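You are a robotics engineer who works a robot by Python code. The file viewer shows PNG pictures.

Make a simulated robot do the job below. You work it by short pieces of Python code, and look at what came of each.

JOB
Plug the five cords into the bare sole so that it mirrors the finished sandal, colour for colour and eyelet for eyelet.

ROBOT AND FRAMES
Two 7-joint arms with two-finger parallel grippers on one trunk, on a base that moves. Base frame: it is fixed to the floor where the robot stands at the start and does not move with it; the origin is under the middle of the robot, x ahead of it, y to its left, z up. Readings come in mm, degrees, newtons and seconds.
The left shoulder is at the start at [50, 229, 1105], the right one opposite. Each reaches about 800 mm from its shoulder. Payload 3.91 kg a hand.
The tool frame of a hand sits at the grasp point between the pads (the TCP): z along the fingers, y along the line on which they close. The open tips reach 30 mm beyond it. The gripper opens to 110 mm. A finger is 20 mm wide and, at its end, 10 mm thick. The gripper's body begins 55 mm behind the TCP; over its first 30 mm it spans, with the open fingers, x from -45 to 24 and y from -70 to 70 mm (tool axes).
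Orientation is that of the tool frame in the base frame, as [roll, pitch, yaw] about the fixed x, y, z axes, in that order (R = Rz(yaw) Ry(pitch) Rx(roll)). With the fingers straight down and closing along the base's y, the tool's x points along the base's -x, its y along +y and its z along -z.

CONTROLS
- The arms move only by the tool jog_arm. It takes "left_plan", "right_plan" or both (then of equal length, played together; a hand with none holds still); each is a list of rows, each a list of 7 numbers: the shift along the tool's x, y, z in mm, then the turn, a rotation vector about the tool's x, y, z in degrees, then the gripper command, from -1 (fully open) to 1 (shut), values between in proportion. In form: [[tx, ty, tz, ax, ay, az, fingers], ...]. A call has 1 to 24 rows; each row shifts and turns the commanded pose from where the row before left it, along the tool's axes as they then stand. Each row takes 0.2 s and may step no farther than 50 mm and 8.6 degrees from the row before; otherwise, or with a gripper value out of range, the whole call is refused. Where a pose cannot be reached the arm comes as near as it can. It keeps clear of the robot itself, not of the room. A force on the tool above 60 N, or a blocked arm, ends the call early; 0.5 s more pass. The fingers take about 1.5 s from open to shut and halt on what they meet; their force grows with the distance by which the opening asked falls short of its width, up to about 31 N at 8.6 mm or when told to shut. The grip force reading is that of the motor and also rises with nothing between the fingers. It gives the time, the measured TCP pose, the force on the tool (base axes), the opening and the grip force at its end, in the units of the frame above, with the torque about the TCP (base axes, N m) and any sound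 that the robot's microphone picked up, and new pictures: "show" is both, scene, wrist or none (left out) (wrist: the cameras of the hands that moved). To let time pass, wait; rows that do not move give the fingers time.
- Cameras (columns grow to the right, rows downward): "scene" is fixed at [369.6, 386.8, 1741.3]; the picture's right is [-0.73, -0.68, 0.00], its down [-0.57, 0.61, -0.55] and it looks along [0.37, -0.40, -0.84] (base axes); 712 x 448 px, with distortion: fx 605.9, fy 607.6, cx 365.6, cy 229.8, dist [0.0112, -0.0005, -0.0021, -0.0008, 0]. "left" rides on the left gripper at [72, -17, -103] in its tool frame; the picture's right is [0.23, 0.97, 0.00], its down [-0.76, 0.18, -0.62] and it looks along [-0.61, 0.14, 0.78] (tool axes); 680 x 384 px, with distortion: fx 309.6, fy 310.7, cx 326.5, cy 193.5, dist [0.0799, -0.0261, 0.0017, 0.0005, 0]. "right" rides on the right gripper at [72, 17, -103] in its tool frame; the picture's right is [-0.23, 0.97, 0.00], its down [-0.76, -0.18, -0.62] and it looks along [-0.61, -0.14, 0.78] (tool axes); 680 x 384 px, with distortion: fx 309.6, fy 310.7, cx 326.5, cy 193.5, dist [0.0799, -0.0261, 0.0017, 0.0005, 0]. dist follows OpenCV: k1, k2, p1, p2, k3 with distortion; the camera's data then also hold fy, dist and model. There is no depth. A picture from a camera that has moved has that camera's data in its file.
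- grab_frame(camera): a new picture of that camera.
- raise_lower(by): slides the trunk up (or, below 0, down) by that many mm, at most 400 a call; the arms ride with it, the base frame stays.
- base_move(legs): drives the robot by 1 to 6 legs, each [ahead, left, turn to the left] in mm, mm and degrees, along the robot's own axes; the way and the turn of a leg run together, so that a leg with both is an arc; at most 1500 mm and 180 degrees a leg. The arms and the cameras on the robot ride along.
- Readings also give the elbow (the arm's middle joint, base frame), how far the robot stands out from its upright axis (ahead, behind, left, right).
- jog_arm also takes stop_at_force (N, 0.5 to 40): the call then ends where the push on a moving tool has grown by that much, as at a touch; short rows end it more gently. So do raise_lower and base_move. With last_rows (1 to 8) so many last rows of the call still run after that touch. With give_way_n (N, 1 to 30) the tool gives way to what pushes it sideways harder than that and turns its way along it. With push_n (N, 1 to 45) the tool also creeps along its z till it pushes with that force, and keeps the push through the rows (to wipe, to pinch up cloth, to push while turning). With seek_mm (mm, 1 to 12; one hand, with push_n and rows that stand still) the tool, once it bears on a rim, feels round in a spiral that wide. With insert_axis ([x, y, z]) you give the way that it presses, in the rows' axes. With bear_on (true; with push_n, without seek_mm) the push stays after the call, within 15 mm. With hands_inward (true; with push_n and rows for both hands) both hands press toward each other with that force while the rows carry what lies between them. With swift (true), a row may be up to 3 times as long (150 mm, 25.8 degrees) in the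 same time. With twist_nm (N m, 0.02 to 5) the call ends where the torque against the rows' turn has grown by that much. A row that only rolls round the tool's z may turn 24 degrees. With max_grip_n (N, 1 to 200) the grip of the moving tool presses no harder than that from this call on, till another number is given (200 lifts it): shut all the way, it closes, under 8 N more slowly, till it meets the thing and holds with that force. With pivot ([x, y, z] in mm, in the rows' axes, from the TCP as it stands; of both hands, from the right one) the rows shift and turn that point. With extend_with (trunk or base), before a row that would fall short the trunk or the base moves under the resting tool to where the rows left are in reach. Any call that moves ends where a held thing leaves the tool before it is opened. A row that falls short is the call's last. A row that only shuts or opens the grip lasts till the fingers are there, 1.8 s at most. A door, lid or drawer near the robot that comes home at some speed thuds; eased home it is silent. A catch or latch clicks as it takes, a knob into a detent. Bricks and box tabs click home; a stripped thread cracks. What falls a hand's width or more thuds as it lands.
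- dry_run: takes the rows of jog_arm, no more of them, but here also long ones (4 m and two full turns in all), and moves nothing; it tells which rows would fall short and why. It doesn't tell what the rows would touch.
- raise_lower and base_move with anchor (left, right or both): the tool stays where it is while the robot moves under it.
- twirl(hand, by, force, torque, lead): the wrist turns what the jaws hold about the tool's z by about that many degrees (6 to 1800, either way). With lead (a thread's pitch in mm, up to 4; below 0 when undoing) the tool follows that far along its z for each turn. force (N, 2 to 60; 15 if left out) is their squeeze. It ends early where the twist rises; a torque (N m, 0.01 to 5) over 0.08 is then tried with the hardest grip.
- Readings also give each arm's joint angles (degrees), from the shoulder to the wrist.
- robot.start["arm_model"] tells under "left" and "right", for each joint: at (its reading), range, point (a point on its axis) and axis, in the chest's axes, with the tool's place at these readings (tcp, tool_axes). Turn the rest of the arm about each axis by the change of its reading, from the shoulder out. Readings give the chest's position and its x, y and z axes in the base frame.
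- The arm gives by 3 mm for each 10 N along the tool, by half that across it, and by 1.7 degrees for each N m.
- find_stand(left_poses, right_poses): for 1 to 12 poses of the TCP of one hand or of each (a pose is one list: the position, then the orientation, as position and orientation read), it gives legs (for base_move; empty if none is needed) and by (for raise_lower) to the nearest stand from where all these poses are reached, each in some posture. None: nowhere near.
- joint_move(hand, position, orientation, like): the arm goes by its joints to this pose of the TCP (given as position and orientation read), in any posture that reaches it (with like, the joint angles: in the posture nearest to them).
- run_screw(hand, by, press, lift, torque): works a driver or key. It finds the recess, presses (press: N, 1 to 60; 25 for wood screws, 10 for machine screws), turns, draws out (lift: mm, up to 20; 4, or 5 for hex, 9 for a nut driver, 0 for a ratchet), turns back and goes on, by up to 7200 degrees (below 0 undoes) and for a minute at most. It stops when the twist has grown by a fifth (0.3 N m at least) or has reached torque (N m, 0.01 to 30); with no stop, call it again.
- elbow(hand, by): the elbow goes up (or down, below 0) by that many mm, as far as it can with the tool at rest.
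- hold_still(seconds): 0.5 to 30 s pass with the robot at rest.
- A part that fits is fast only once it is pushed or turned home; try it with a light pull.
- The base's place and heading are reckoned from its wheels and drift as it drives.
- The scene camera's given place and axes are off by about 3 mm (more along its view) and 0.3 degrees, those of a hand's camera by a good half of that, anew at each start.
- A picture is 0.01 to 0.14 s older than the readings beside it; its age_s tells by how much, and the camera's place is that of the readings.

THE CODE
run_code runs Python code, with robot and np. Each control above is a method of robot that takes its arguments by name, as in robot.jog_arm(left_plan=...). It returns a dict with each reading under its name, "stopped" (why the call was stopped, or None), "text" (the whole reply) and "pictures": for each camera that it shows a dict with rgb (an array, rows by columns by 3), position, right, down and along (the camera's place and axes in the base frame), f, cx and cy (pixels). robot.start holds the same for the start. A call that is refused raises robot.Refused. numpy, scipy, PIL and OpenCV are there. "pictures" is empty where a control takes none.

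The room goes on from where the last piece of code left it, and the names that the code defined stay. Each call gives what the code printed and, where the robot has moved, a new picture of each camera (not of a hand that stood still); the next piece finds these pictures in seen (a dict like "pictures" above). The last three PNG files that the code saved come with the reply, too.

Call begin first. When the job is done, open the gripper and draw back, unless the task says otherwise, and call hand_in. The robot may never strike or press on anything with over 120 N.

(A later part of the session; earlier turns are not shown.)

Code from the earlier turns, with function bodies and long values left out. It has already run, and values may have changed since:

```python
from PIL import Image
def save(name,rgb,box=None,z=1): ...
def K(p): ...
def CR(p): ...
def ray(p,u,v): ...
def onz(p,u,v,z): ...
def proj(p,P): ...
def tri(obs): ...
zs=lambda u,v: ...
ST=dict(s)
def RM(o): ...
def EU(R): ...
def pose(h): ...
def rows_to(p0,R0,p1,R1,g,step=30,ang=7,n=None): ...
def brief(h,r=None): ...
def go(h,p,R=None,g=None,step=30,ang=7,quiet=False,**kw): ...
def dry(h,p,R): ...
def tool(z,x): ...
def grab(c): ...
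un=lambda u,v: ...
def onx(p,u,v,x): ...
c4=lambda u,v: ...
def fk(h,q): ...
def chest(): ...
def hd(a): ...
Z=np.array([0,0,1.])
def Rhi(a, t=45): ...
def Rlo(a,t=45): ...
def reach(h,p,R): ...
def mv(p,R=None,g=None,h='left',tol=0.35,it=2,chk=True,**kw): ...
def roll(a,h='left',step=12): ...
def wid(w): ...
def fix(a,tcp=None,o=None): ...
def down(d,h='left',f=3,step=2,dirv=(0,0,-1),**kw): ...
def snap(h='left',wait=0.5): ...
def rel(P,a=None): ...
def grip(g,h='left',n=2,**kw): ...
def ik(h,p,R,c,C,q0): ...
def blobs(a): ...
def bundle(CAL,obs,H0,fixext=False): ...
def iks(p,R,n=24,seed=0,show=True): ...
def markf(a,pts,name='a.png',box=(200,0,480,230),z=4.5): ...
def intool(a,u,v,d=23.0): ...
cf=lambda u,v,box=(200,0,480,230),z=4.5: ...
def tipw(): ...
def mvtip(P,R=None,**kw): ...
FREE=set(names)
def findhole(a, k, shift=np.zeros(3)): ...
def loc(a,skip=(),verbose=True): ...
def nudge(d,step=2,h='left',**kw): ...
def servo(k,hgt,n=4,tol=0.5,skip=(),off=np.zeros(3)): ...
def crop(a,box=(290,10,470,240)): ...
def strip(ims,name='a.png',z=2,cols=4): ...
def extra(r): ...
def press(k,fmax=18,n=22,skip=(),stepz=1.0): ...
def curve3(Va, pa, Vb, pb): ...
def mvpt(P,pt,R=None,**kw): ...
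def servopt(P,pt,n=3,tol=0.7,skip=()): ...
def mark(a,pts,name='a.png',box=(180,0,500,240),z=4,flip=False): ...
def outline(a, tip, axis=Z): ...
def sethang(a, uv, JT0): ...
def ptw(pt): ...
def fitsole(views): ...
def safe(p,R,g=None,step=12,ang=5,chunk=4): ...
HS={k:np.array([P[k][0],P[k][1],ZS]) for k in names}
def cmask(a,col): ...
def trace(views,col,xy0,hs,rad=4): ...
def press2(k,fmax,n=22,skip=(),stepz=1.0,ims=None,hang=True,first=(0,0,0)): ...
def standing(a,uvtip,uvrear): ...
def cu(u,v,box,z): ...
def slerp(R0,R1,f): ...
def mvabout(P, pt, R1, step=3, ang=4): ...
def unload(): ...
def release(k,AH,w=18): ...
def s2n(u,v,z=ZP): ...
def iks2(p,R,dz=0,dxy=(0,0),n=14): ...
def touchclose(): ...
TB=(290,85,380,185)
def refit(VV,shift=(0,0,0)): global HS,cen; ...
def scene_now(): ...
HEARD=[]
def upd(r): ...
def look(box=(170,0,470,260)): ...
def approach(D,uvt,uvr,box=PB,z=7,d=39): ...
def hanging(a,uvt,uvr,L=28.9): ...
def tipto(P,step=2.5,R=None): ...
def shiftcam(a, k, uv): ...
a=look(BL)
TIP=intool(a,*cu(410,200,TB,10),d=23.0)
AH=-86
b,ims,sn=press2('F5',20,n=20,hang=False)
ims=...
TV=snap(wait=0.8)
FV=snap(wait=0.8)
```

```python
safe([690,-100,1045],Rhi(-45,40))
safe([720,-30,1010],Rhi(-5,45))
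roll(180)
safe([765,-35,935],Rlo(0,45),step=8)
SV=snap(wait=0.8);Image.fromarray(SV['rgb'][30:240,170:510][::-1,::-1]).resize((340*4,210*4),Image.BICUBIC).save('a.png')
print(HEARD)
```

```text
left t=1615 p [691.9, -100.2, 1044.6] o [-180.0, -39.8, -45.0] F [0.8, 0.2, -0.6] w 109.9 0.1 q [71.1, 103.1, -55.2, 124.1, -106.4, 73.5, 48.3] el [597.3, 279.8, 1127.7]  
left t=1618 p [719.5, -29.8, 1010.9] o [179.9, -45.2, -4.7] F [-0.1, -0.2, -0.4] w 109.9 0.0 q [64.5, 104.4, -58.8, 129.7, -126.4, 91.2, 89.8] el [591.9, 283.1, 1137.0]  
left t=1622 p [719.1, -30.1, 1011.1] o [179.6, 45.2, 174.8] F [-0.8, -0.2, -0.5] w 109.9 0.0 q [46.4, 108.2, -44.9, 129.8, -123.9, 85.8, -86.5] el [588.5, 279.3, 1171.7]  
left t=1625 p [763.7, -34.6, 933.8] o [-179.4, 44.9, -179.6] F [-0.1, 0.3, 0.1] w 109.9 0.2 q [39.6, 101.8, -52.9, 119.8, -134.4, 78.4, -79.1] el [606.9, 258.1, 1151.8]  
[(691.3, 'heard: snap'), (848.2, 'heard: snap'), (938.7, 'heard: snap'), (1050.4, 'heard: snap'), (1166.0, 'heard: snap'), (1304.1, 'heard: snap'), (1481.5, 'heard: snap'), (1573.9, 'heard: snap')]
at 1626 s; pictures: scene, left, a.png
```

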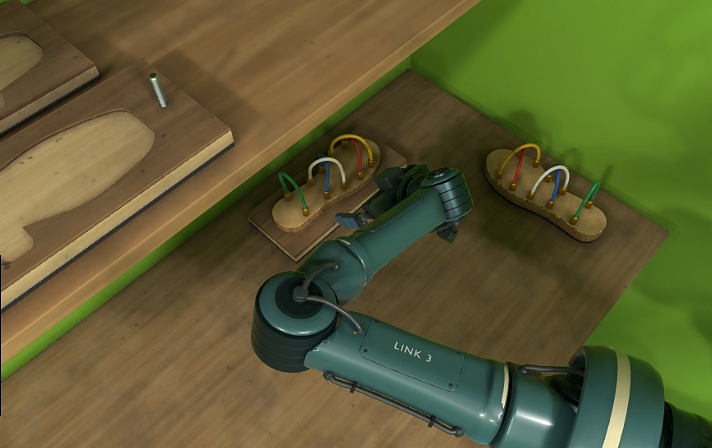

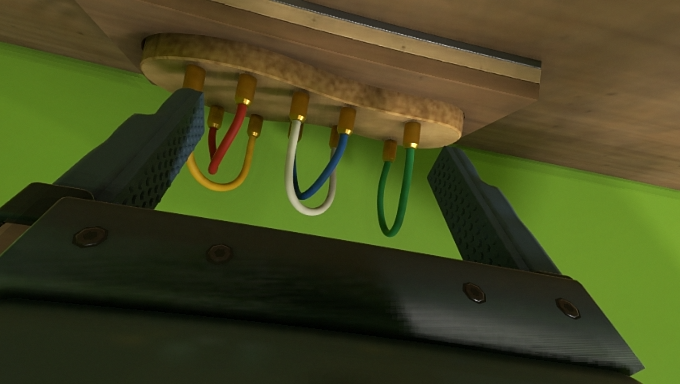

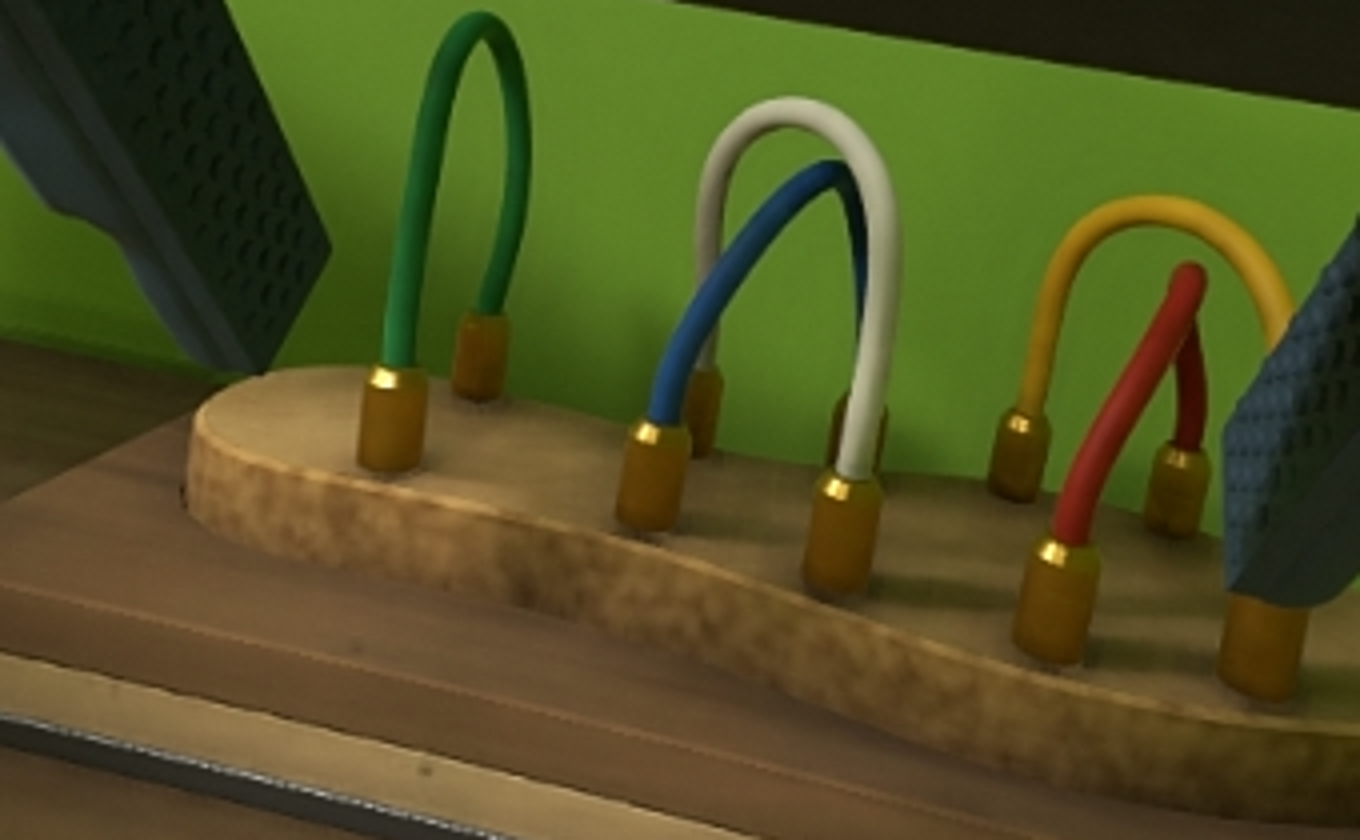

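```python
safe([720,-30,1000],Rlo(-3,45),step=10)
safe([670,-30,1050],Rlo(-15,35),g=-1,step=10)
upd(robot.hold_still(seconds=2));brief('left');print(ST['right_position'],ST['right_width'],ST['right_force'])
s=grab('scene');save('a.png',s['rgb'],box=(230,100,640,280),z=3.2)
```

```text
left t=1629 p [720.7, -30.1, 1001.0] o [179.9, 44.8, 177.0] F [0.1, -0.2, 0.0] w 109.9 0.0 q [45.3, 106.8, -45.3, 129.0, -124.9, 86.8, -84.2] el [596.0, 276.4, 1162.1]  
left t=1631 p [670.0, -30.9, 1050.8] o [-179.7, 35.1, 164.9] F [0.1, 0.7, 0.4] w 109.9 0.0 q [52.2, 111.4, -36.5, 131.5, -103.0, 87.8, -100.3] el [573.0, 300.9, 1175.6]  
left t=1633 p [670.3, -30.6, 1050.7] o [-179.9, 35.1, 164.9] F [0.2, -0.2, 0.1] w 109.9 0.1 q [52.2, 111.4, -36.5, 131.6, -103.2, 87.7, -100.2] el [573.0, 300.9, 1175.6]  
[97.7, -202.8, 1190.2] 110.1 [0.3, 0.2, -0.9]
at 1633 s; pictures: scene, left, a.png
```

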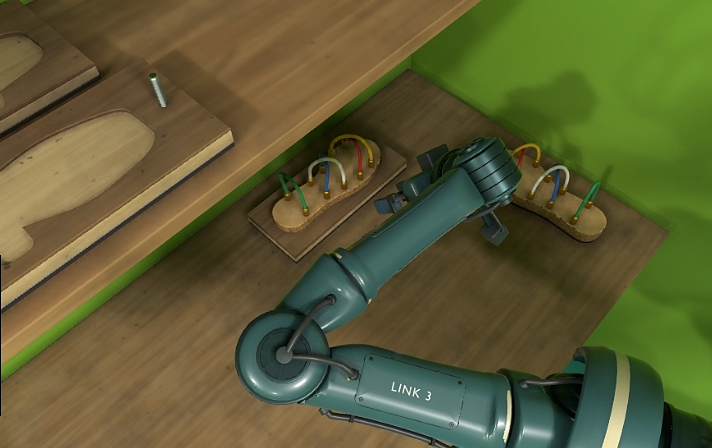

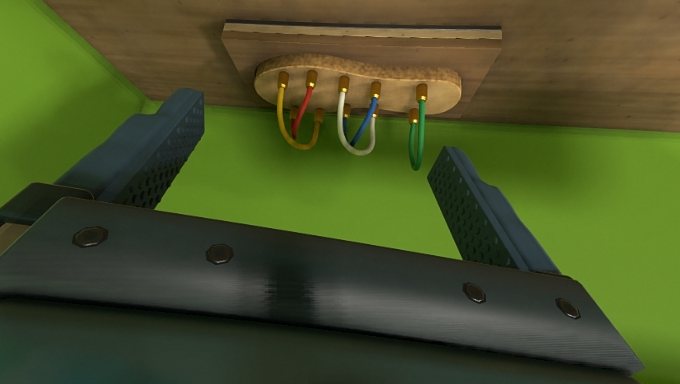

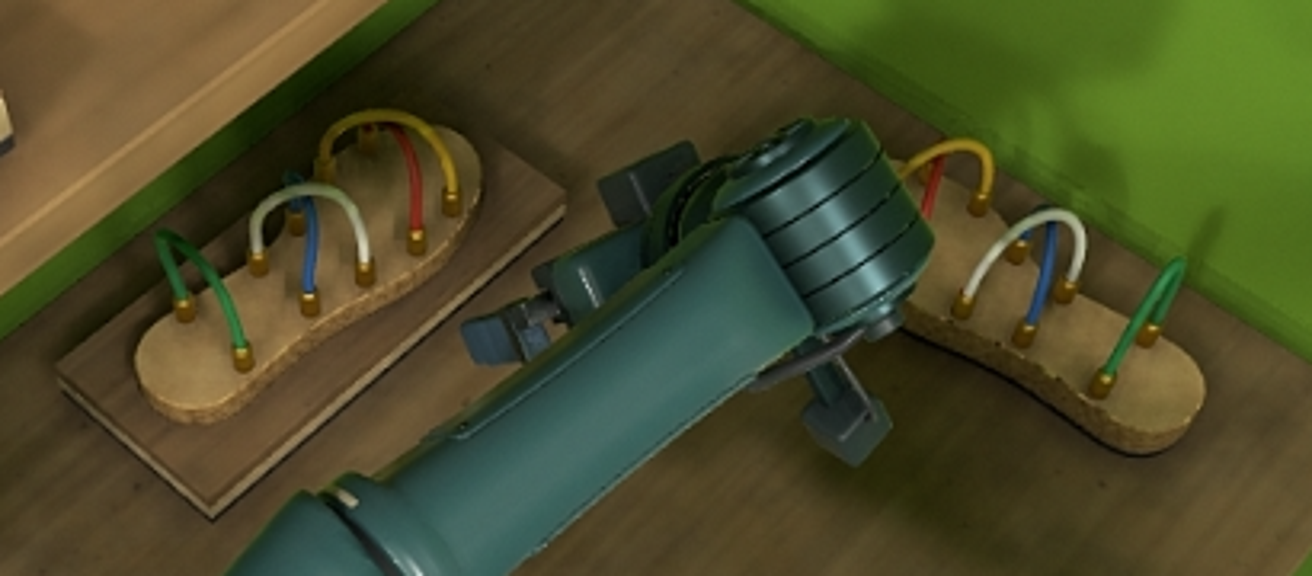

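Request:
hand_in()

```text
Handed in.
```

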